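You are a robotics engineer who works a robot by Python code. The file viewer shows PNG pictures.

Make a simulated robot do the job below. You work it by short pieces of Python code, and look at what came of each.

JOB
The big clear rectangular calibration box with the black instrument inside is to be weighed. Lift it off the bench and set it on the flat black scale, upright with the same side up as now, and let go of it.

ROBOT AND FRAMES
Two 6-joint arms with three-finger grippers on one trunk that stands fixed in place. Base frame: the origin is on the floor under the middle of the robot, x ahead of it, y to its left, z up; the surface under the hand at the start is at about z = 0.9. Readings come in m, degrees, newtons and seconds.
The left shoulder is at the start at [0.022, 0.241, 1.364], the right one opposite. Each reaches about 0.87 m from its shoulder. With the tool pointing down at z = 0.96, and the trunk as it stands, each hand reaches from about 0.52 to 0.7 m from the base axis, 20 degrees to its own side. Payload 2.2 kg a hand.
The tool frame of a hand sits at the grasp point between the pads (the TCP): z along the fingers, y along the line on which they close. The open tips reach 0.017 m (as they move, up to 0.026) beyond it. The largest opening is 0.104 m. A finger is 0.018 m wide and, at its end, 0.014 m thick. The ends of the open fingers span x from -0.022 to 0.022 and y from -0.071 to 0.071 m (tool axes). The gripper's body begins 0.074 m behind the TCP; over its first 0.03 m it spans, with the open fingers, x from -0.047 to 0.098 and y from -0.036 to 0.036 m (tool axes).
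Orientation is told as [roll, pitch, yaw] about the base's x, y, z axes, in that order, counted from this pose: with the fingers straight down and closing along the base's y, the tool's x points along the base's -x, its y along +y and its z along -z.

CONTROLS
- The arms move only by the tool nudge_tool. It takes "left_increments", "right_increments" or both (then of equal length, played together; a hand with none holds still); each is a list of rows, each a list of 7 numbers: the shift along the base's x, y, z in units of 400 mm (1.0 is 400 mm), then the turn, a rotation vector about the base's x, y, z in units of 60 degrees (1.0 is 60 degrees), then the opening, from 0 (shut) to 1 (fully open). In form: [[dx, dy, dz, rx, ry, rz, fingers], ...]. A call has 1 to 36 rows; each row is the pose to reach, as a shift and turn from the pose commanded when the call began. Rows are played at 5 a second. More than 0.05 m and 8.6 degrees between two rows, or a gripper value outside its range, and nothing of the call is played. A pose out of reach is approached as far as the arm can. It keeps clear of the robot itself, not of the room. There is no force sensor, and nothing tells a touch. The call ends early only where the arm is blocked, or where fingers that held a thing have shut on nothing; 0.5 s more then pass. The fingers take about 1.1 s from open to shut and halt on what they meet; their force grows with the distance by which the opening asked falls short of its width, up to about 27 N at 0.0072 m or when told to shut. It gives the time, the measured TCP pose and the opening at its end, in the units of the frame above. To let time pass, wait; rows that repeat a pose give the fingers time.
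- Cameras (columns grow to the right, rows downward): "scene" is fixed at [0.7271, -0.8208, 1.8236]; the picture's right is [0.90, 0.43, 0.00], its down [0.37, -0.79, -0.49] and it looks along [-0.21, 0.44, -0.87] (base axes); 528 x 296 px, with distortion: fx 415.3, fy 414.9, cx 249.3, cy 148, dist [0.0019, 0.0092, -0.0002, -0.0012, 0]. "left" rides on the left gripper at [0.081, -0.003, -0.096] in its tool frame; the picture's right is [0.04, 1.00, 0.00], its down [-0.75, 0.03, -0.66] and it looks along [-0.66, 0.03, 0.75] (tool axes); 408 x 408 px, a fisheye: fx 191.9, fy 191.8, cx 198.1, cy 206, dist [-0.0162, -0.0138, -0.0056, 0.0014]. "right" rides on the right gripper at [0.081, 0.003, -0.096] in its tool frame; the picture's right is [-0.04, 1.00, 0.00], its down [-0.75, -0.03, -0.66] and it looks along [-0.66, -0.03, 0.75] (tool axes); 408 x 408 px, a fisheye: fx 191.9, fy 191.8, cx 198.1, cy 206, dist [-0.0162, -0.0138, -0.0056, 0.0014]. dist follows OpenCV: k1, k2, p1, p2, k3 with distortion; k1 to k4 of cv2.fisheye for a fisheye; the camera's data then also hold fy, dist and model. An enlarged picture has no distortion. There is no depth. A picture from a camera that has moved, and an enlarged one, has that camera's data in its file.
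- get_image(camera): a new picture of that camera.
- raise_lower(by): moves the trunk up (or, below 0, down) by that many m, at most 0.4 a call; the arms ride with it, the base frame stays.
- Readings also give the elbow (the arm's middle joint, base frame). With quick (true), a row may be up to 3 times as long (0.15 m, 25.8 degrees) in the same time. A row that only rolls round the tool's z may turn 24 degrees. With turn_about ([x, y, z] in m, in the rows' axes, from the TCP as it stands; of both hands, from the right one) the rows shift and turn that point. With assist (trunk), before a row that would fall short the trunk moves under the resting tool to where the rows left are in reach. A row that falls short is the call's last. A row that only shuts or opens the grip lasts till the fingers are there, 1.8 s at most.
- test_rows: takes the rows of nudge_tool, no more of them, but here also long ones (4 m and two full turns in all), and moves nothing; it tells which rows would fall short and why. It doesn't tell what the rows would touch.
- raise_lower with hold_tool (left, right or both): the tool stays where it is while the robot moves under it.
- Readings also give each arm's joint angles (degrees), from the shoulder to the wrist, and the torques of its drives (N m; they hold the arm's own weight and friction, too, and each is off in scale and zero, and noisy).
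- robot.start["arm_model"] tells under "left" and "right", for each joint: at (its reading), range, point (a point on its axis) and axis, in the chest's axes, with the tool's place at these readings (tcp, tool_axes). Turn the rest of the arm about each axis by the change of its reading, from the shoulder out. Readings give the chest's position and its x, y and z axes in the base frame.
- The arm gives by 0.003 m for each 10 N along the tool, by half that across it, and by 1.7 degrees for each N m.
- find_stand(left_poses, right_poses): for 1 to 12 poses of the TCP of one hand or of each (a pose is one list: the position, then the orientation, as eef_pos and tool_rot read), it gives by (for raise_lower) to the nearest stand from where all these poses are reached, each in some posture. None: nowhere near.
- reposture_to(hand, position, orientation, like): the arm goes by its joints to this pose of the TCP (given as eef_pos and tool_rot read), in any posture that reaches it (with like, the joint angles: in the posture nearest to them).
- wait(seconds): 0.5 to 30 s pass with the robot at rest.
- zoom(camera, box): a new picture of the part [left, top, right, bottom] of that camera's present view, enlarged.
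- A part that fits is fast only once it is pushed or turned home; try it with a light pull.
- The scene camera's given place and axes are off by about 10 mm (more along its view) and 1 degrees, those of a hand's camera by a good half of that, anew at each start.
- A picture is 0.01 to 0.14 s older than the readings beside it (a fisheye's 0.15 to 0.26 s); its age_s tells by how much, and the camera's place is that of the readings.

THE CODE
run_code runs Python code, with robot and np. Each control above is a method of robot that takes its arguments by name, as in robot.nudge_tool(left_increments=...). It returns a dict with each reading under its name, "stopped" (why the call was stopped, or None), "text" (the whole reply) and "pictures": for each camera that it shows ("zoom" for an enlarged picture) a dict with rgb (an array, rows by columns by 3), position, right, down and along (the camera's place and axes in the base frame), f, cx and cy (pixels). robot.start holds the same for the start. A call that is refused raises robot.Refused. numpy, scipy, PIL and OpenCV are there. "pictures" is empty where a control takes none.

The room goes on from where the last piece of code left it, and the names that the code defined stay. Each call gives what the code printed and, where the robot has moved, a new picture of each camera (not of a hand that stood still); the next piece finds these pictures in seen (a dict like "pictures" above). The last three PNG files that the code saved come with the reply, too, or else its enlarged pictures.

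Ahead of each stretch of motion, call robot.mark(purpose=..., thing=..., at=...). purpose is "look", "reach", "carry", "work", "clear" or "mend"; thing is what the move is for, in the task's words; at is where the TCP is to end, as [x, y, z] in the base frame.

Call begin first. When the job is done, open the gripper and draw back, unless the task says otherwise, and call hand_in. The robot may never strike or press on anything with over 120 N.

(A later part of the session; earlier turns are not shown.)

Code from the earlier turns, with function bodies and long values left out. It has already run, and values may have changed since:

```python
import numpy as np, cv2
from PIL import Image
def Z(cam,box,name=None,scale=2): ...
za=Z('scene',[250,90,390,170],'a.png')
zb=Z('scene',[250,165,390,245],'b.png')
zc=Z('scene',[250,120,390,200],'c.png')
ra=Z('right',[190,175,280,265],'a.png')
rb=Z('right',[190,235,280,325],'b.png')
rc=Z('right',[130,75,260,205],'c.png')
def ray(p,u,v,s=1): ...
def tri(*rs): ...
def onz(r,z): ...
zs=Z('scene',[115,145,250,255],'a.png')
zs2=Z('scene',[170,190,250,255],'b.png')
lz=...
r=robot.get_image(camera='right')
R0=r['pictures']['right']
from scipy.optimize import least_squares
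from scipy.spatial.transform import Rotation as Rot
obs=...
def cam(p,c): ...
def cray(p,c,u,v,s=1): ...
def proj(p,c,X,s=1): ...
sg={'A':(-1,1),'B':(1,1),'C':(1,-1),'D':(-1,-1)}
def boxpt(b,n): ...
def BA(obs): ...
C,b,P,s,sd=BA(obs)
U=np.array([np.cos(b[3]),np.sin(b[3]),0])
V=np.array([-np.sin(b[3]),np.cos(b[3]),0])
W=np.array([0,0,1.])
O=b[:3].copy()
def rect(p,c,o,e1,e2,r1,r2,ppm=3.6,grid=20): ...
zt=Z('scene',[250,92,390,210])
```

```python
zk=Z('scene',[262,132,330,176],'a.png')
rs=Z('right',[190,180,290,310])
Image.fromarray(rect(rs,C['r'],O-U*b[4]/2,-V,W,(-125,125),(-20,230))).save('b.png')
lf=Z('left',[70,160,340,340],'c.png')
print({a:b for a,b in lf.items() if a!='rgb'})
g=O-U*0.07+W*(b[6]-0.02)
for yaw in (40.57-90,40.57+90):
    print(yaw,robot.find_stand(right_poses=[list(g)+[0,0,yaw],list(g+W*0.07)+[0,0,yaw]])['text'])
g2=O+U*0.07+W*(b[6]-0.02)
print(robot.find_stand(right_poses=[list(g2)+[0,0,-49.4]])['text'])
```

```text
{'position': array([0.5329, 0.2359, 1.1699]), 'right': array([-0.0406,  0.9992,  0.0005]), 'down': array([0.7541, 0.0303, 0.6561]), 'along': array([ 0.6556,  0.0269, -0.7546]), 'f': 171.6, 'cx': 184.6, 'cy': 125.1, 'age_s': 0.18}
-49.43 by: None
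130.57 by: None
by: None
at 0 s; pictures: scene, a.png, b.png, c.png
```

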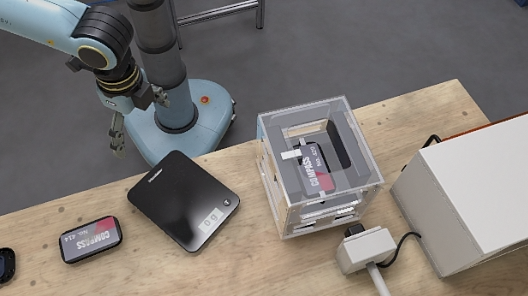

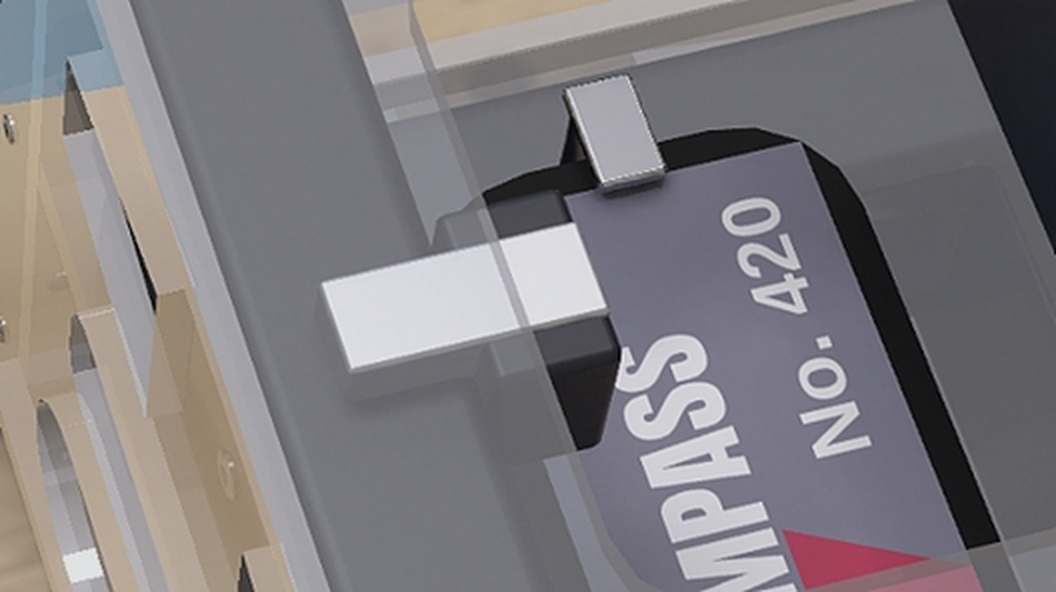

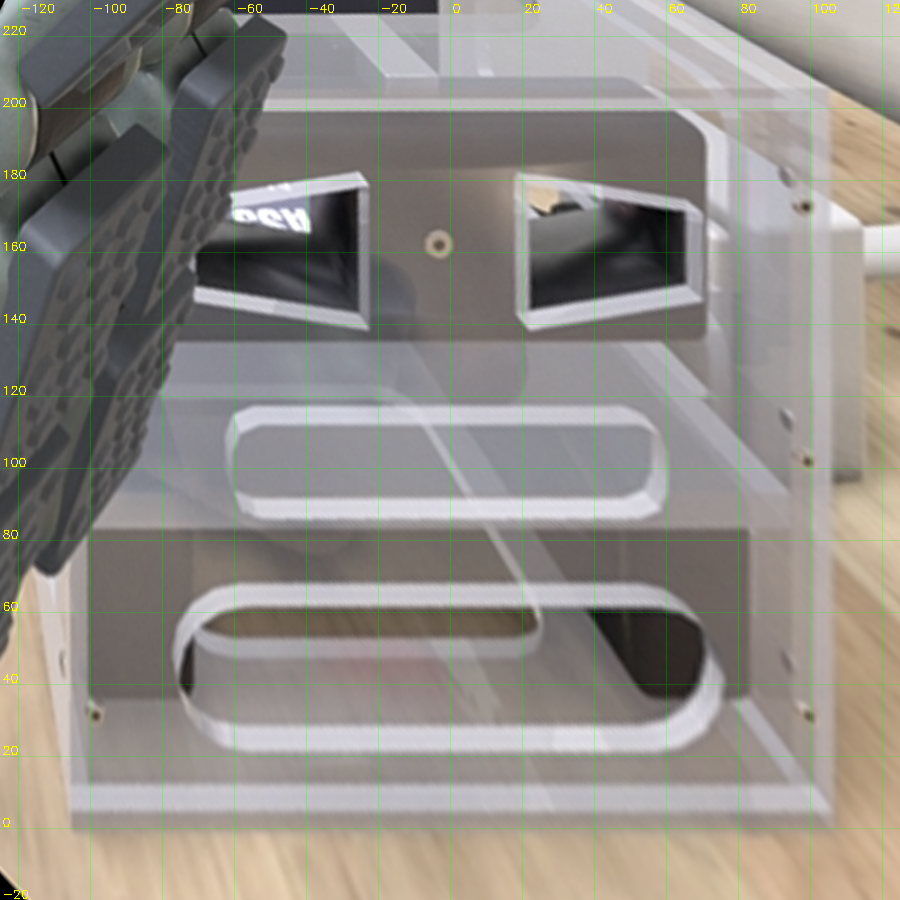

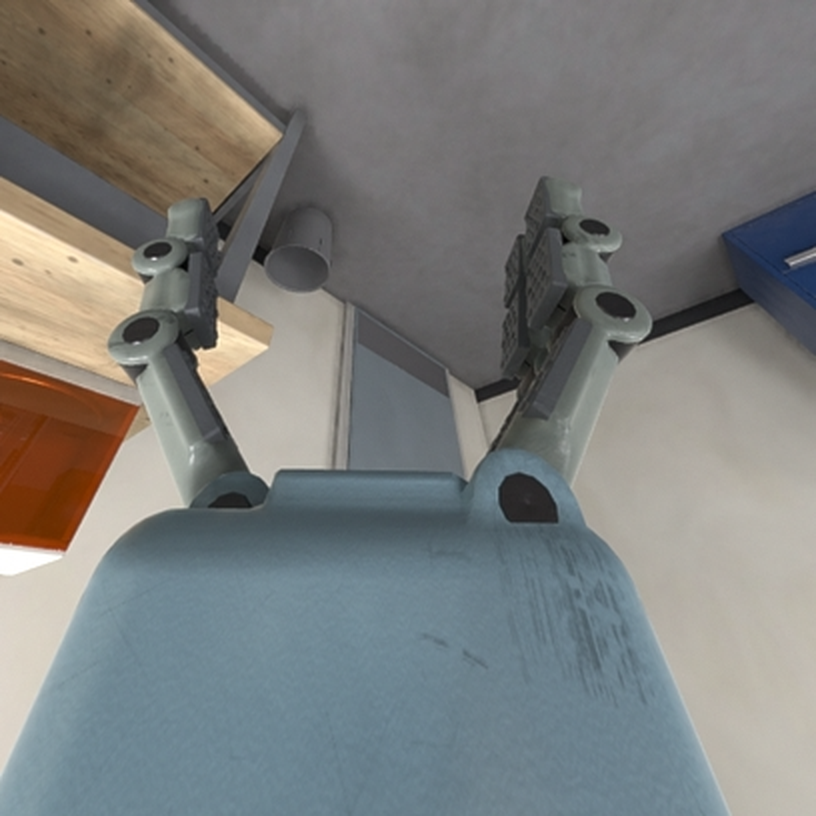

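```python
R0m=np.diag([-1.,1,-1])
def Rtool(rpy): return Rot.from_euler('xyz',rpy,degrees=True).as_matrix()@R0m
def rpy(Rm): return Rot.from_matrix(Rm@R0m.T).as_euler('xyz',degrees=True)
cur_p=np.array(robot.start['right_eef_pos']);cur_R=Rtool(robot.start['right_tool_rot'])
def row(p,Rm,g): return list((p-cur_p)/0.4)+list(Rot.from_matrix(Rm@cur_R.T).as_rotvec(degrees=True)/60)+[g]
for dz in (0,0.03,0.07):
    t=robot.test_rows(right_increments=[row(g+W*dz,Rtool([0,0,-49.4]),1)])
    print(dz,t['text'])
gv=O+V*0.083+W*(b[6]-0.02)
print(robot.test_rows(right_increments=[row(gv,Rtool([0,0,40.6]),1)])['text'])
am=robot.start['arm_model']['right']
chp=np.array(robot.start['chest position']);chR=np.array(robot.start['chest axes']).T
def FK(q,full=False):
    Rm=np.eye(3);t=np.zeros(3);pts=[];axs=[]
    for i in range(7):
        a=np.array(am['axis'][i]);p=np.array(am['point'][i])
        pts.append(chp+chR@(Rm@p+t));axs.append(chR@Rm@a)
        Ri=Rot.from_rotvec(a*np.radians(q[i]-am['at'][i])).as_matrix()
        t=t+Rm@(p-Ri@p);Rm=Rm@Ri
    out=chp+chR@(Rm@np.array(am['tcp'])+t), chR@Rm@np.array(am['tool_axes']).T
    return out+(np.array(pts),np.array(axs)) if full else out
for e in (2,5,10,15,20,25,30,35,40,50):
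    q=np.array(am['at']);q[3]=e;_,_,pts,_=FK(q,True);print(e,np.linalg.norm(pts[5]-pts[1]))
print(pts[1],np.linalg.norm(g+W*.212-pts[1]))
```

```text
0 right hand would fall short: row 1 (row 1: joint 2 at its end (1 is at the shoulder); short by 0.138 m and 23.0 degrees; another posture of the arm reaches the last pose; with assist the robot looks for a place from which the rows are in reach)
0.03 right hand would fall short: row 1 (row 1: joint 2 at its end (1 is at the shoulder); short by 0.134 m and 23.0 degrees; another posture of the arm reaches the last pose; with assist the robot looks for a place from which the rows are in reach)
0.07 right hand would fall short: row 1 (row 1: joint 2 at its end (1 is at the shoulder); short by 0.133 m and 23.0 degrees; another posture of the arm reaches the last pose; with assist the robot looks for a place from which the rows are in reach)
right hand would fall short: row 1 (row 1: joint 2 at its end (1 is at the shoulder); short by 0.199 m and 24.0 degrees; another posture of the arm reaches the last pose; with assist the robot looks for a place from which the rows are in reach)
2 0.6608628959608241
5 0.6619290270536571
10 0.6626992861434716
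15 0.6622101929362293
20 0.6604626795117653
25 0.6574600832655865
30 0.6532081409754548
35 0.6477149785831952
40 0.6409910967349516
50 0.6239049348638785
[ 0.0237 -0.2404  1.3636] 0.647852792856211
at 0 s; pictures: scene
```

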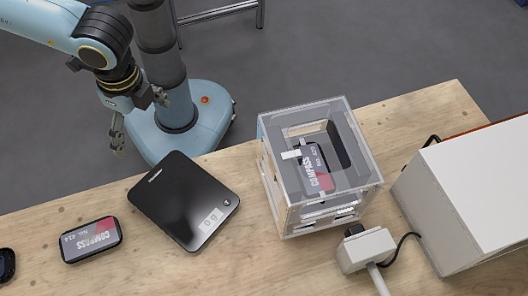

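```python
rng=np.array(am['range']);idx=[0,1,3,4,5,6]
AX=[np.array(a,float) for a in am['axis']];PT=[np.array(a,float) for a in am['point']]
def rod(a,t):
    K=np.array([[0,-a[2],a[1]],[a[2],0,-a[0]],[-a[1],a[0],0]]);return np.eye(3)+np.sin(t)*K+(1-np.cos(t))*K@K
def FK(q,full=False):
    Rm=np.eye(3);t=np.zeros(3);pts=[];axs=[]
    for i in range(7):
        a=AX[i];p=PT[i]
        if full: pts.append(chp+chR@(Rm@p+t));axs.append(chR@Rm@a)
        Ri=rod(a,np.radians(q[i]-am['at'][i]))
        t=t+Rm@(p-Ri@p);Rm=Rm@Ri
    out=chp+chR@(Rm@np.array(am['tcp'])+t), chR@Rm@np.array(am['tool_axes']).T
    return out+(np.array(pts),np.array(axs)) if full else out
def IK(p,Rm,q0,by=0):
    def f(x):
        q=np.zeros(7);q[idx]=x;pp,RR=FK(q)
        return np.r_[pp+W*by-p,0.15*(RR-Rm).ravel()]
    s=least_squares(f,np.clip(np.array(q0,float)[idx],rng[idx,0]+.01,rng[idx,1]-.01),bounds=(rng[idx,0],rng[idx,1]),max_nfev=60,gtol=1e-12)
    q=np.zeros(7);q[idx]=s.x;return q,np.linalg.norm(s.fun)
def allIK(p,Rm,by=0,n=20):
    out=[];rs=np.random.RandomState(0)
    for k in range(n):
        q,e=IK(p,Rm,rs.uniform(rng[:,0],rng[:,1]),by)
        if e<1e-3 and not any(np.abs(q-o).max()<3 for o in out): out.append(q)
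    return out
np.set_printoptions(precision=3,suppress=True,linewidth=150)
Sc=np.array([0.444,-0.540,0.927])
pl=np.array([Sc[0],Sc[1],g[2]+0.018])-U*0.09
for by in (0,0.18,-0.1):
  for nm,p in (('start',cur_p),('grasp',g),('above',g+W*0.07),('place',pl)):
    for q in allIK(p,Rtool([0,0,-49.4]),by):
        print(by,nm,q.round(0),'elbow',FK(q,True)[2][3]+W*by)
```

```text
0 start [ -11.  109.    0.  104.  -75.   74. -117.] elbow [ 0.076 -0.566  1.464]
0 start [  19.   71.    0.  104.   77. -113.   64.] elbow [ 0.088 -0.566  1.27 ]
0 start [-11. 109.   0. 104. 105. -74.  63.] elbow [ 0.076 -0.566  1.464]
0 start [  19.   71.    0.  104. -104.  113. -116.] elbow [ 0.088 -0.566  1.27 ]
0 grasp [  68.   18.    0.   35.    7. -103.   34.] elbow [ 0.336 -0.348  1.264]
0 above [  73.   18.    0.   37.    6. -110.   34.] elbow [ 0.344 -0.349  1.295]
0 place [ -17.  100.    0.   92.  -80.   72. -129.] elbow [ 0.071 -0.578  1.414]
0 place [  5.  80.   0.  92.  80. -95.  51.] elbow [ 0.059 -0.578  1.304]
0 place [-17. 100.   0.  92. 100. -73.  51.] elbow [ 0.071 -0.578  1.414]
0 place [   5.   80.    0.   92. -100.   95. -129.] elbow [ 0.059 -0.578  1.304]
0.18 start [   4.   58.    0.   97. -122.   97. -124.] elbow [ 0.064 -0.531  1.363]
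0.18 start [  4.  58.   0.  97.  58. -97.  56.] elbow [ 0.064 -0.531  1.363]
0.18 start [ -50.  122.    0.   97.  -66.   36. -120.] elbow [ 0.185 -0.531  1.635]
0.18 start [-50. 122.   0.  97. 114. -36.  60.] elbow [ 0.184 -0.531  1.635]
0.18 place [   5.   56.    0.   79. -124.   88. -140.] elbow [ 0.068 -0.524  1.353]
0.18 place [  5.  56.   0.  79.  56. -88.  40.] elbow [ 0.068 -0.524  1.353]
-0.1 start [  -4.  118.    0.  100.  -63.   81. -122.] elbow [ 0.066 -0.544  1.42 ]
-0.1 start [ -4. 118.   0. 100. 117. -81.  58.] elbow [ 0.065 -0.544  1.42 ]
-0.1 grasp [  76.   18.    0.   36.    5. -112.   33.] elbow [ 0.347 -0.348  1.214]
-0.1 above [  87.   18.    0.   28.    1. -115.   32.] elbow [ 0.352 -0.345  1.272]
-0.1 place [  -3.  103.    0.   91.  -77.   86. -129.] elbow [ 0.059 -0.575  1.338]
-0.1 place [  23.   77.    0.   91.   78. -113.   51.] elbow [ 0.081 -0.575  1.206]
-0.1 place [ -3. 103.   0.  91. 103. -86.  51.] elbow [ 0.059 -0.575  1.337]
-0.1 place [  23.   77.    0.   91. -102.  113. -129.] elbow [ 0.081 -0.575  1.205]
at 0 s; pictures: none, as the robot has not moved
```

```python
Lp=np.array(robot.start['left_eef_pos']);LR=Rtool(robot.start['left_tool_rot'])
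f1=Z('left',[60,170,170,335]);f2=Z('left',[235,160,345,335])
i1=rect(f1,np.zeros(6),Lp+LR[:,0]*0.009,LR[:,1],-LR[:,2],(-90,0),(-35,90),5,10)
i2=rect(f2,np.zeros(6),Lp+LR[:,0]*0.022,LR[:,1],-LR[:,2],(0,90),(-35,90),5,10)
Image.fromarray(np.hstack([i1,i2])).save('a.png')
f1=Z('right',[60,185,170,350]);f2=Z('right',[225,165,335,360])
i1=rect(f1,C['r'],cur_p+cur_R[:,0]*0.009,cur_R[:,1],-cur_R[:,2],(-90,0),(-35,90),5,10)
i2=rect(f2,C['r'],cur_p+cur_R[:,0]*0.022,cur_R[:,1],-cur_R[:,2],(0,90),(-35,90),5,10)
Image.fromarray(np.hstack([i1,i2])).save('b.png')
Z('right',[100,220,330,360],'c.png');
```

```text
at 0 s; pictures: a.png, b.png, c.png
```

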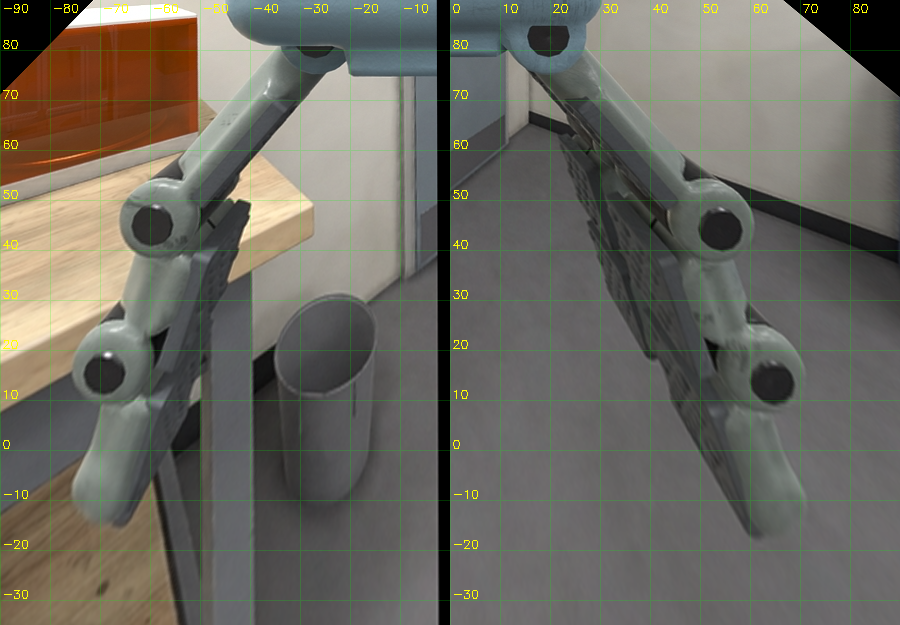

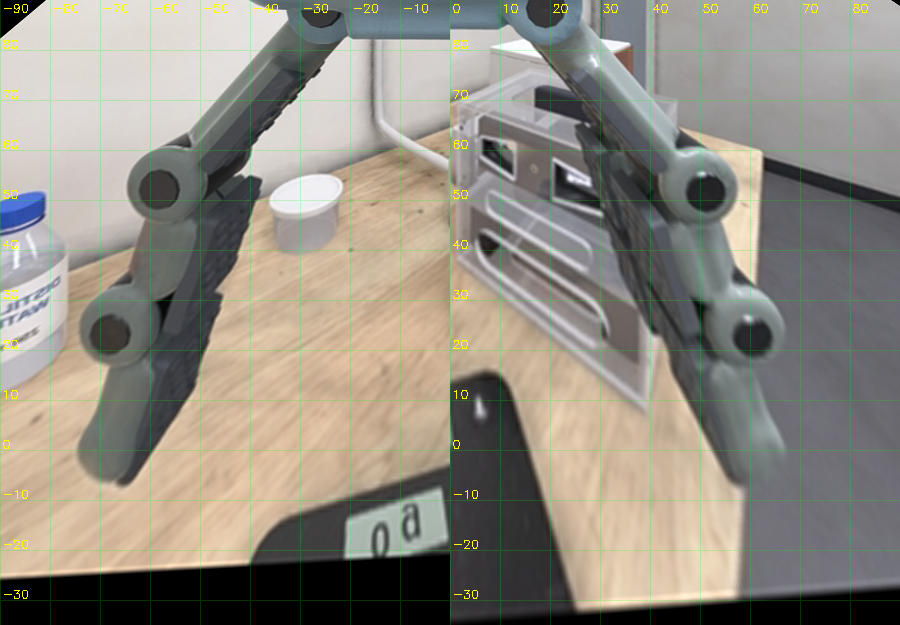

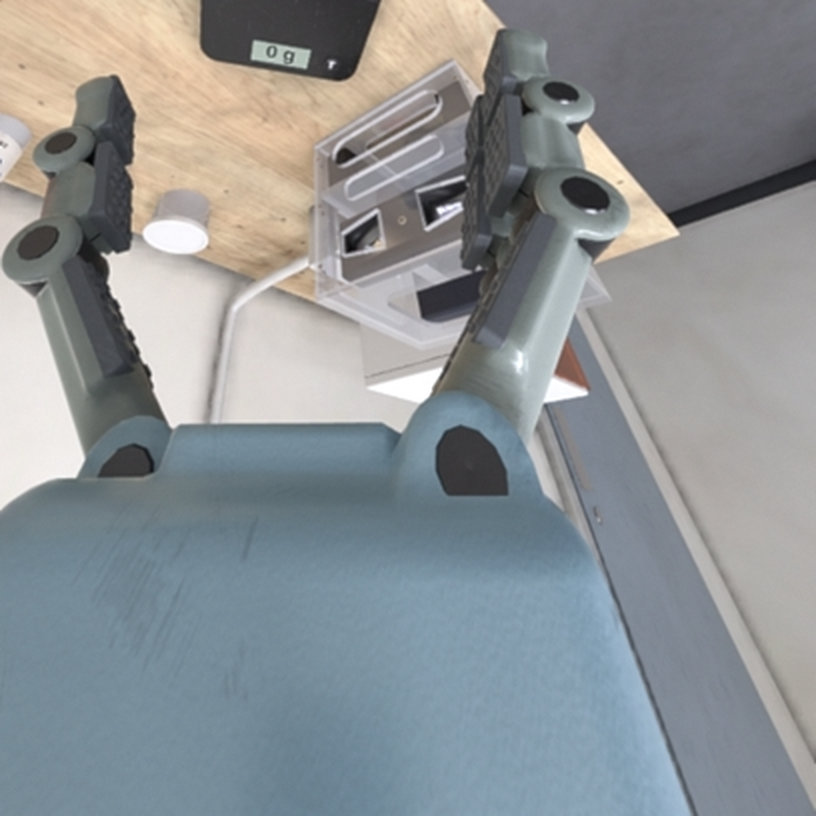

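```python
q0=np.array(am['at'])
pre=O-U*0.0655+W*(b[6]+0.075)
for tilt in (0,9):
    Rg=Rot.from_rotvec(-V*np.radians(tilt)).as_matrix()@Rtool([0,0,-49.4])
    print(Rg[:,2],rpy(Rg))
    q1,e=IK(pre-U*0.08*np.sin(np.radians(tilt)),Rg,[73,18,0,37,6,-110,34]);print(q1,e)
    for t in np.linspace(0,1,11):
        p,Rm,pts,_=FK(q0+(q1-q0)*t,True);print(round(t,1),p,Rm[:,2],'elbow',pts[3])
zl=Z('scene',[300,190,480,296],'a.png')
rl=Z('right',[130,250,230,350],'b.png')
```

```text
[ 0.  0. -1.] [  0.    0.  -49.4]
[  76.8     17.883    0.      34.217    4.485 -111.069   33.618] 1.3830538496427755e-05
0.0 [ 0.383 -0.52   1.173] [ 0.  0. -1.] elbow [ 0.079 -0.564  1.469]
0.1 [ 0.407 -0.581  1.192] [ 0.149 -0.05  -0.988] elbow [ 0.058 -0.578  1.424]
0.2 [ 0.422 -0.635  1.198] [ 0.249 -0.094 -0.964] elbow [ 0.053 -0.583  1.374]
0.3 [ 0.433 -0.675  1.191] [ 0.303 -0.122 -0.945] elbow [ 0.065 -0.58   1.325]
0.4 [ 0.447 -0.697  1.171] [ 0.32  -0.125 -0.939] elbow [ 0.091 -0.568  1.283]
0.5 [ 0.47  -0.697  1.147] [ 0.307 -0.101 -0.946] elbow [ 0.13  -0.548  1.251]
0.6 [ 0.502 -0.675  1.125] [ 0.273 -0.057 -0.96 ] elbow [ 0.176 -0.52   1.233]
0.7 [ 0.541 -0.633  1.114] [ 0.22  -0.006 -0.976] elbow [ 0.227 -0.485  1.231]
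0.8 [ 0.582 -0.575  1.12 ] [ 0.152  0.033 -0.988] elbow [ 0.276 -0.443  1.245]
0.9 [ 0.617 -0.505  1.145] [ 0.075  0.04  -0.996] elbow [ 0.318 -0.396  1.274]
1.0 [ 0.643 -0.431  1.189] [-0.  0. -1.] elbow [ 0.348 -0.346  1.316]
[ 0.119  0.102 -0.988] [  9.     -0.005 -49.4  ]
[  68.601   22.665    0.      49.26    17.672 -113.43    36.389] 1.567511030427802e-05
0.0 [ 0.383 -0.52   1.173] [ 0.  0. -1.] elbow [ 0.079 -0.564  1.469]
0.1 [ 0.402 -0.568  1.187] [ 0.124 -0.031 -0.992] elbow [ 0.059 -0.577  1.426]
0.2 [ 0.416 -0.61   1.192] [ 0.215 -0.057 -0.975] elbow [ 0.053 -0.583  1.379]
0.3 [ 0.429 -0.641  1.187] [ 0.274 -0.072 -0.959] elbow [ 0.061 -0.581  1.332]
0.4 [ 0.445 -0.658  1.173] [ 0.305 -0.07  -0.95 ] elbow [ 0.083 -0.572  1.289]
0.5 [ 0.467 -0.659  1.156] [ 0.312 -0.05  -0.949] elbow [ 0.115 -0.554  1.255]
0.6 [ 0.497 -0.643  1.141] [ 0.301 -0.014 -0.954] elbow [ 0.156 -0.53   1.232]
0.7 [ 0.532 -0.611  1.133] [ 0.273  0.03  -0.962] elbow [ 0.202 -0.498  1.221]
0.8 [ 0.569 -0.564  1.137] [ 0.231  0.073 -0.97 ] elbow [ 0.249 -0.461  1.226]
0.9 [ 0.605 -0.506  1.156] [ 0.178  0.101 -0.979] elbow [ 0.293 -0.419  1.243]
1.0 [ 0.633 -0.439  1.189] [ 0.119  0.102 -0.988] elbow [ 0.329 -0.373  1.274]
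at 0 s; pictures: a.png, b.png
```

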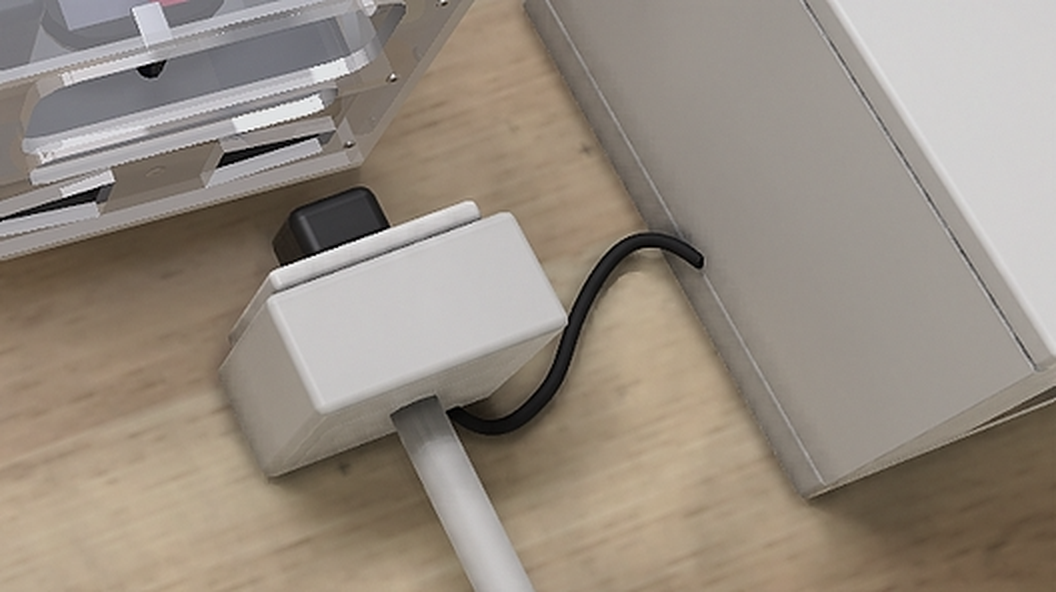

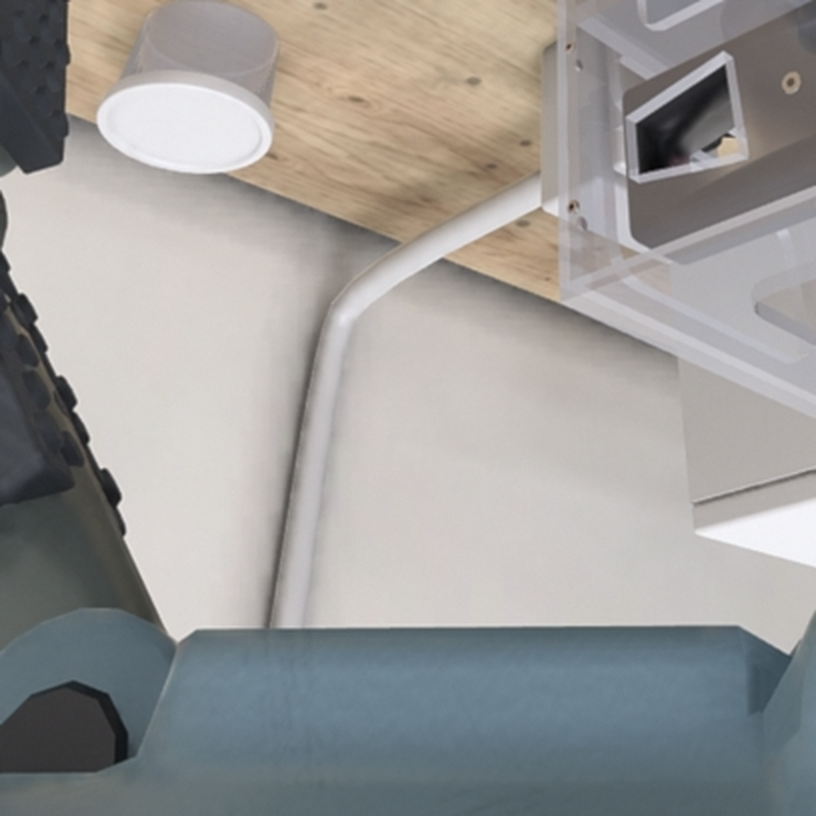

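```python
def Rgrip(tilt,dyaw=0): return Rtool([tilt,0,np.degrees(b[3])-90+dyaw])
tips=np.array([[x,y,0.017] for x in(-.022,.022) for y in(-.071,-.055,.055,.071)]+[[0.098,y,-.074] for y in(-.036,.036)])
def boxdist(X):
    d=X-(O+W*b[6]/2); l=np.abs(np.c_[d@U,d@V,d@W])-np.array(b[4:7])/2
    return np.linalg.norm(np.maximum(l,0),axis=1).min()
for uu,dz,tilt in ((-0.075,0.06,10),(-0.075,0.07,9),(-0.09,0.07,8),(-0.075,0.055,12)):
    pre=O+U*uu+W*(b[6]+dz)
    q1,e=IK(pre,Rgrip(tilt),[68,22,0,49,17,-113,36])
    cl=[];zz=[];dev=[]
    for t in np.linspace(0,1,41):
        p,Rm=FK(q0+(q1-q0)*t);cl.append(boxdist(p+tips@Rm.T));zz.append(p[2]);dd=(pre-cur_p)/np.linalg.norm(pre-cur_p);dev.append(np.linalg.norm(np.cross(p-cur_p,dd)))
    print(uu,dz,tilt,pre,q1.round(1),round(e,4),'clear',min(cl),'low',min(zz),'dev',max(dev))
for dz,tilt in ((-0.0315,15),(0.015,15),(0.015,19),(0.025,19)):
    print(dz,tilt,IK(O-U*0.06+W*(b[6]+dz),Rgrip(tilt),q1))
e1=np.array([np.cos(np.radians(-13.8)),np.sin(np.radians(-13.8)),0])
for dy in (0,-27,-54.4):
  for dz in (0,0.03):
    u2=Rot.from_euler('z',dy,degrees=True).apply(U)
    print(dy,dz,IK(Sc-e1*0.025-u2*0.06+W*(b[6]-0.0315+dz),Rgrip(18,dy),[5,75,0,95,75,-100,80]))
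```

```text
-0.075 0.06 10 [ 0.635 -0.438  1.174] [  66.8   22.8    0.    49.8   19.1 -111.6   36.8] 0.0 clear 0.01867096321532345 low 1.1251185354188205 dev 0.15765351293604218
-0.075 0.07 9 [ 0.635 -0.438  1.184] [  68.5   22.4    0.    48.6   17.5 -112.6   36.4] 0.0 clear 0.024111269410084766 low 1.1293606007810961 dev 0.16075941421862638
-0.09 0.07 8 [ 0.624 -0.447  1.184] [  67.    23.6    0.    51.4   18.  -114.7   36.2] 0.0 clear 0.02865354551770206 low 1.1323244557475463 dev 0.15499846898147707
-0.075 0.055 12 [ 0.635 -0.438  1.169] [  65.1   23.6    0.    51.6   21.9 -110.7   37.5] 0.0 clear 0.0184077200462181 low 1.124739564111769 dev 0.15211812265697588
-0.0315 15 (array([ 58.205,  22.766,   0.   ,  48.249,  25.119, -98.899,  36.654]), np.float64(1.654597660050119e-05))
0.015 15 (array([  61.655,   23.101,    0.   ,   50.309,   24.717, -104.17 ,   37.76 ]), np.float64(1.651797667785513e-05))
0.015 19 (array([  59.3  ,   24.695,    0.   ,   53.443,   29.846, -102.671,   38.758]), np.float64(1.706691257647142e-05))
0.025 19 (array([  60.181,   24.739,    0.   ,   53.666,   29.716, -103.719,   38.993]), np.float64(1.7047122057679395e-05))
0 0 (array([ -9.784,  90.022,   0.   ,  88.485, 103.911, -72.113,  43.868]), np.float64(0.02914381909214502))
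0 0.03 (array([ -4.418,  90.022,   0.   ,  88.464, 103.347, -77.95 ,  45.183]), np.float64(0.031977820477789055))
-27 0 (array([ -9.339,  90.024,   0.   ,  99.949,  90.563, -71.524,  85.706]), np.float64(0.049670737143167866))
-27 0.03 (array([ -3.736,  90.024,   0.   , 100.05 ,  91.483, -77.691,  85.915]), np.float64(0.05231447029364185))
-54.4 0 (array([-10.037,  90.027,   0.   , 113.657,  74.6  , -73.973, 131.023]), np.float64(0.04077475723338246))
-54.4 0.03 (array([ -4.3  ,  90.027,   0.   , 113.822,  77.392, -79.719, 129.818]), np.float64(0.04351425369007324))
at 0 s; pictures: none, as the robot has not moved
```

```python
for by in (0.06,0.09,0.11,0.13,0.18):
    print('by',by)
    for dz,tilt in ((-0.0315,15),(-0.0315,13),(0.07,12)):
        q,e=IK(O-U*0.06+W*(b[6]+dz),Rgrip(tilt),q1,by);print('  grasp',dz,tilt,q.round(0),round(e,4))
    for dy in (36,15,0,-27,-54.4):
        u2=Rot.from_euler('z',dy,degrees=True).apply(U);o=[]
        for dz in (0,0.03,0.09):
            q,e=IK(Sc-e1*0.025-u2*0.06+W*(b[6]-0.0315+dz),Rgrip(18,dy),[5,70,0,95,70,-90,80],by);o+=[q.round(0),round(e,3)]
        print('  place',dy,*o)
```

```text
by 0.06
  grasp -0.0315 15 [ 56.  22.   0.  42.  25. -91.  34.] 0.0
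  grasp -0.0315 13 [ 57.  21.   0.  40.  23. -91.  34.] 0.0
  grasp 0.07 12 [  63.   22.    0.   48.   21. -104.   37.] 0.0
  place 36 [ 15.  63.   0.  73.  78. -97.   0.] 0.0 [ 16.  66.   0.  75.  81. -99.   2.] 0.0 [  21.   69.    0.   77.   84. -105.    6.] 0.0
  place 15 [-12.  83.   0.  85. 101. -69.  25.] 0.0 [-15.  90.   0.  85. 108. -67.  24.] 0.005 [ -5.  90.   0.  85. 107. -79.  27.] 0.012
  place 0 [-20.  90.   0.  89. 105. -59.  41.] 0.017 [-15.  90.   0.  89. 105. -66.  43.] 0.024 [ -4.  90.   0.  88. 103. -78.  45.] 0.032
  place -27 [-21.  90.   0. 100.  89. -58.  86.] 0.038 [-15.  90.   0. 100.  90. -65.  86.] 0.045 [ -4.  90.   0. 100.  91. -78.  86.] 0.052
  place -54.4 [-21.  90.   0. 113.  69. -61. 134.] 0.029 [-16.  90.   0. 113.  72. -68. 132.] 0.036 [ -4.  90.   0. 114.  77. -80. 130.] 0.044
by 0.09
  grasp -0.0315 15 [ 55.  21.   0.  38.  25. -86.  33.] 0.0
  grasp -0.0315 13 [ 57.  21.   0.  35.  22. -86.  33.] 0.0
  grasp 0.07 12 [  61.   22.    0.   46.   21. -101.   36.] 0.0
  place 36 [ 15.  60.   0.  70.  76. -95.  -2.] 0.0 [ 15.  63.   0.  73.  78. -97.   0.] 0.0 [  18.   68.    0.   76.   83. -101.    4.] 0.0
  place 15 [ -6.  75.   0.  83.  92. -73.  24.] 0.0 [-12.  83.   0.  85. 101. -69.  25.] 0.0 [-10.  90.   0.  85. 108. -73.  25.] 0.009
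  place 0 [-26.  90.   0.  89. 106. -52.  40.] 0.008 [-20.  90.   0.  89. 105. -59.  41.] 0.017 [-10.  90.   0.  88. 104. -72.  44.] 0.029
  place -27 [-26.  90.   0.  99.  87. -50.  86.] 0.028 [-21.  90.   0. 100.  89. -58.  86.] 0.038 [ -9.  90.   0. 100.  91. -72.  86.] 0.05
  place -54.4 [-27.  90.   0. 112.  65. -54. 135.] 0.02 [-21.  90.   0. 113.  69. -61. 134.] 0.029 [-10.  90.   0. 114.  75. -74. 131.] 0.041
by 0.11
  grasp -0.0315 15 [ 56.  21.   0.  33.  25. -82.  31.] 0.0
  grasp -0.0315 13 [ 58.  20.   0.  31.  22. -82.  31.] 0.0
  grasp 0.07 12 [ 60.  22.   0.  45.  21. -99.  36.] 0.0
  place 36 [ 15.  58.   0.  68.  74. -94.  -4.] 0.0 [ 15.  61.   0.  71.  77. -96.  -1.] 0.0 [  17.   66.    0.   75.   81. -100.    3.] 0.0
  place 15 [ -5.  70.   0.  81.  88. -75.  23.] 0.0 [ -8.  77.   0.  84.  94. -72.  24.] 0.0 [-13.  90.   0.  85. 108. -69.  24.] 0.006
  place 0 [-29.  90.   0.  90. 106. -48.  40.] 0.001 [-24.  90.   0.  89. 106. -55.  41.] 0.011 [-13.  90.   0.  89. 104. -68.  43.] 0.026
  place -27 [-30.  90.   0.  99.  86. -45.  86.] 0.021 [-24.  90.   0. 100.  88. -53.  86.] 0.032 [-13.  90.   0. 100.  90. -67.  86.] 0.047
  place -54.4 [-31.  90.   0. 111.  63. -50. 137.] 0.012 [-25.  90.   0. 112.  66. -57. 135.] 0.023 [-14.  90.   0. 113.  73. -70. 132.] 0.038
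by 0.13
  grasp -0.0315 15 [ 57.  20.   0.  27.  24. -78.  29.] 0.0
  grasp -0.0315 13 [ 59.  20.   0.  23.  21. -77.  29.] 0.0
  grasp 0.07 12 [ 59.  21.   0.  43.  21. -96.  35.] 0.0
  place 36 [ 15.  56.   0.  66.  72. -93.  -6.] 0.0 [ 15.  59.   0.  69.  75. -94.  -3.] 0.0 [ 16.  65.   0.  74.  80. -98.   2.] 0.0
  place 15 [ -3.  67.   0.  79.  85. -75.  21.] 0.0 [ -5.  72.   0.  82.  90. -74.  23.] 0.0 [-17.  90.   0.  86. 109. -65.  23.] 0.003
  place 0 [-18.  77.   0.  88.  92. -58.  41.] 0.0 [-27.  90.   0.  89. 106. -50.  40.] 0.005 [-17.  90.   0.  89. 105. -64.  42.] 0.022
  place -27 [-34.  90.   0.  99.  85. -40.  86.] 0.012 [-28.  90.   0.  99.  87. -48.  86.] 0.025 [-17.  90.   0. 100.  89. -63.  86.] 0.043
  place -54.4 [-34.  90.   0. 110.  61. -45. 138.] 0.004 [-29.  90.   0. 111.  64. -52. 136.] 0.016 [-18.  90.   0. 113.  71. -66. 133.] 0.034
by 0.18
  grasp -0.0315 15 [ 61.  19.   0.  11.  24. -65.  24.] 0.008
  grasp -0.0315 13 [ 61.  19.   0.  11.  22. -65.  26.] 0.0098
  grasp 0.07 12 [ 58.  21.   0.  36.  21. -88.  33.] 0.0
  place 36 [ 17.  51.   0.  59.  66. -89. -11.] 0.0 [ 15.  54.   0.  64.  70. -91.  -8.] 0.0 [ 15.  60.   0.  70.  76. -95.  -2.] 0.0
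  place 15 [  1.  59.   0.  73.  77. -76.  16.] 0.0 [ -1.  63.   0.  77.  81. -76.  19.] 0.0 [ -6.  75.   0.  83.  92. -73.  24.] 0.0
  place 0 [-10.  64.   0.  82.  80. -64.  37.] 0.0 [-14.  71.   0.  86.  86. -62.  40.] 0.0 [-26.  90.   0.  89. 106. -52.  40.] 0.008
  place -27 [-24.  72.   0.  96.  72. -50.  81.] 0.0 [-37.  90.   0.  99.  84. -35.  87.] 0.002 [-26.  90.   0.  99.  87. -50.  86.] 0.028
  place -54.4 [-21.  65.   0. 105.  51. -59. 122.] 0.0 [-27.  77.   0. 109.  56. -54. 129.] 0.0 [-27.  90.   0. 112.  65. -54. 135.] 0.02
at 0 s; pictures: none, as the robot has not moved
```

```python
pre=O-U*0.078+W*(b[6]+0.07)
q1,e=IK(pre,Rgrip(9),[68,22,0,49,17,-113,36]);print(pre,q1,e)
robot.mark(purpose='reach',thing='clear calibration box',at=[float(x) for x in pre])
r=robot.reposture_to(hand='right',position=[float(x) for x in pre],orientation=[float(x) for x in rpy(Rgrip(9))],like=[float(x) for x in q1])
print(r['text'])
```

```text
[ 0.633 -0.439  1.184] [  68.043   22.686    0.      49.391   17.839 -113.018   36.447] 1.570235166810228e-05
time_s: 3.9
left_eef_pos: [0.6148, 0.2414, 1.0735]
left_tool_rot: [0.0, 0.1, 0.0]
left_width: 0.1043
left_joint angles: [53.2, 0.0, 0.0, 62.1, -0.1, -114.9, 0.0]
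left_joint torques: [20.48, 0.74, -0.75, 8.24, -0.04, -0.26, -0.23]
left_elbow: [0.3148, 0.2394, 1.1813]
right_eef_pos: [0.6335, -0.4406, 1.1838]
right_tool_rot: [8.9, -0.1, -49.3]
right_width: 0.1041
right_joint angles: [68.1, 22.5, 0.0, 49.3, 17.6, -112.8, 36.3]
right_joint torques: [18.66, 2.51, 0.47, 5.62, 0.37, 0.06, 0.07]
right_elbow: [0.3268, -0.3723, 1.2711]
trunk travel left (down, up): [-0.556, 0.186]
chest position: [0.0024, -0.0003, 1.3639]
chest axes: [[1.0, 0.0, -0.0097], [0.0, 1.0, 0.0002], [0.0097, -0.0002, 1.0]]
at 4 s; pictures: scene, right
```

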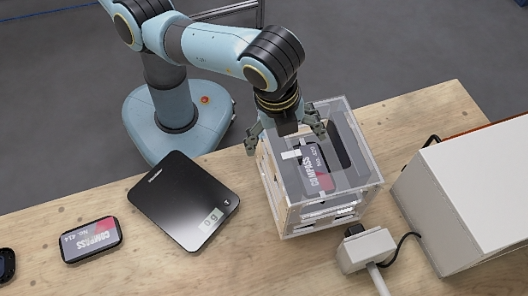

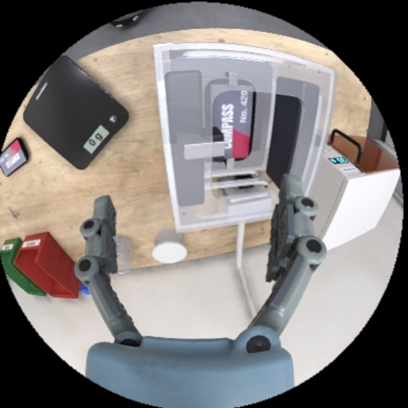

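```python
r1=r
ha=Z('right',[140,30,290,180],'a.png')
hb=Z('right',[160,115,290,245],'b.png')
sg2=Z('scene',[225,90,345,160],'c.png')
```

```text
at 4 s; pictures: a.png, b.png, c.png
```

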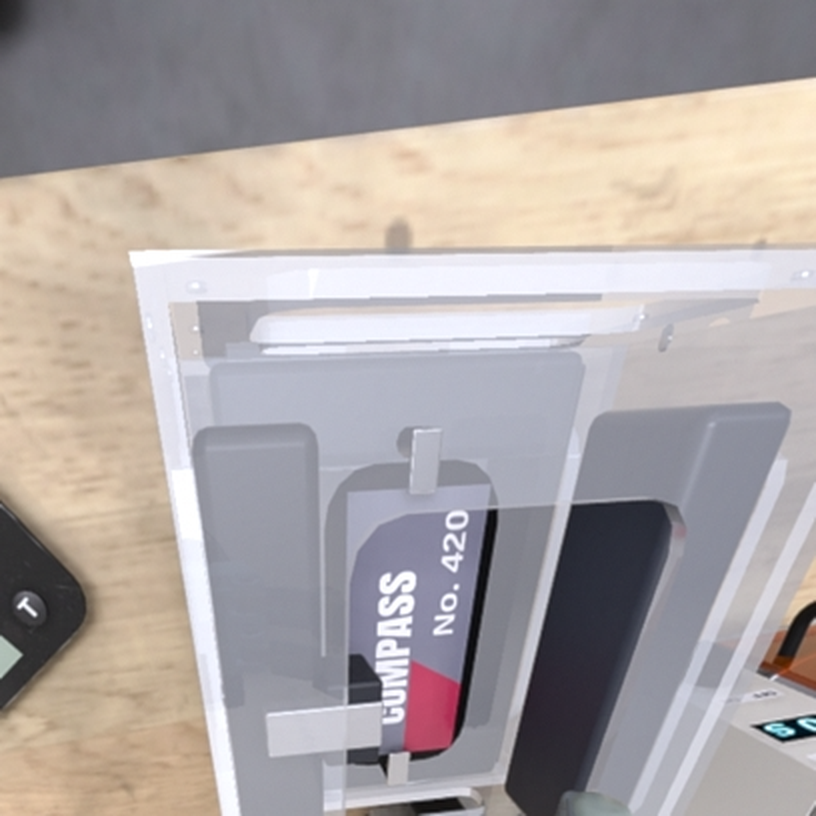

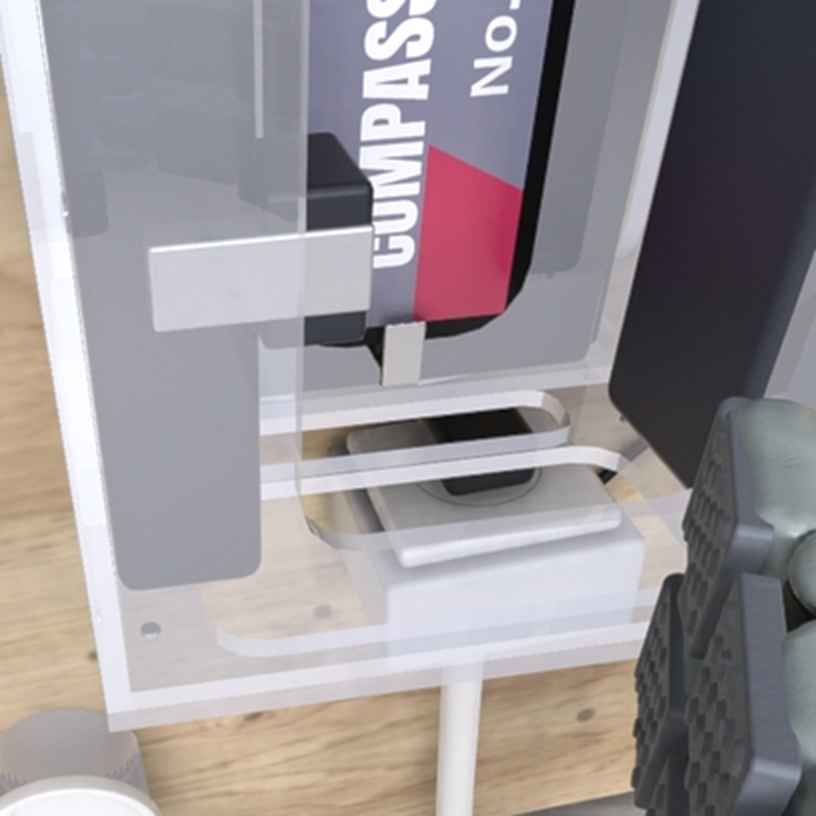

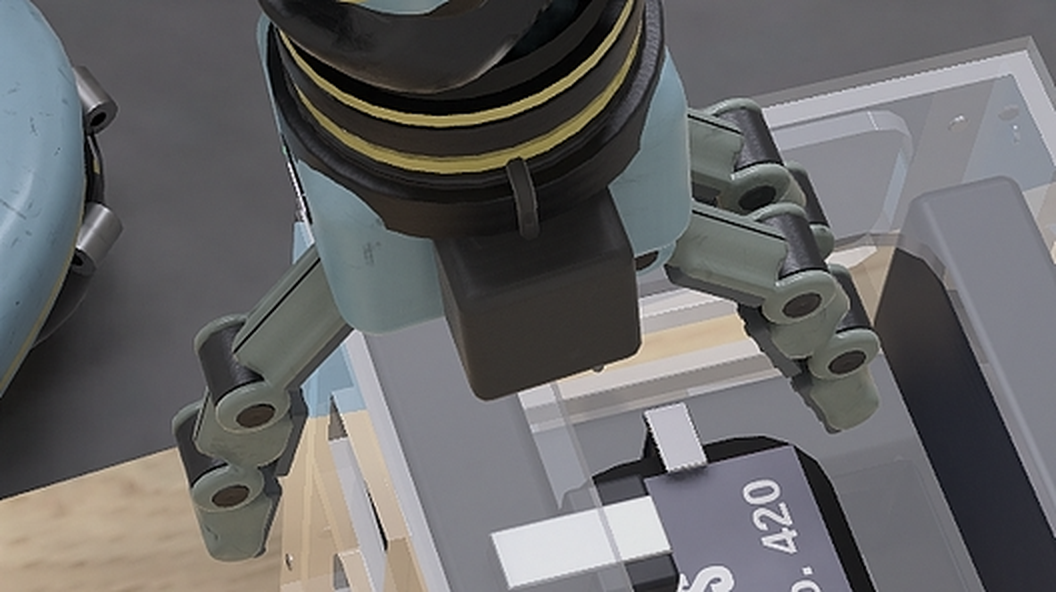

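```python
hc=Z('right',[70,100,135,165],'a.png')
hd=Z('right',[270,40,350,120],'b.png')
he=Z('right',[70,150,330,320],'c.png',3)
```

```text
at 4 s; pictures: a.png, b.png, c.png
```

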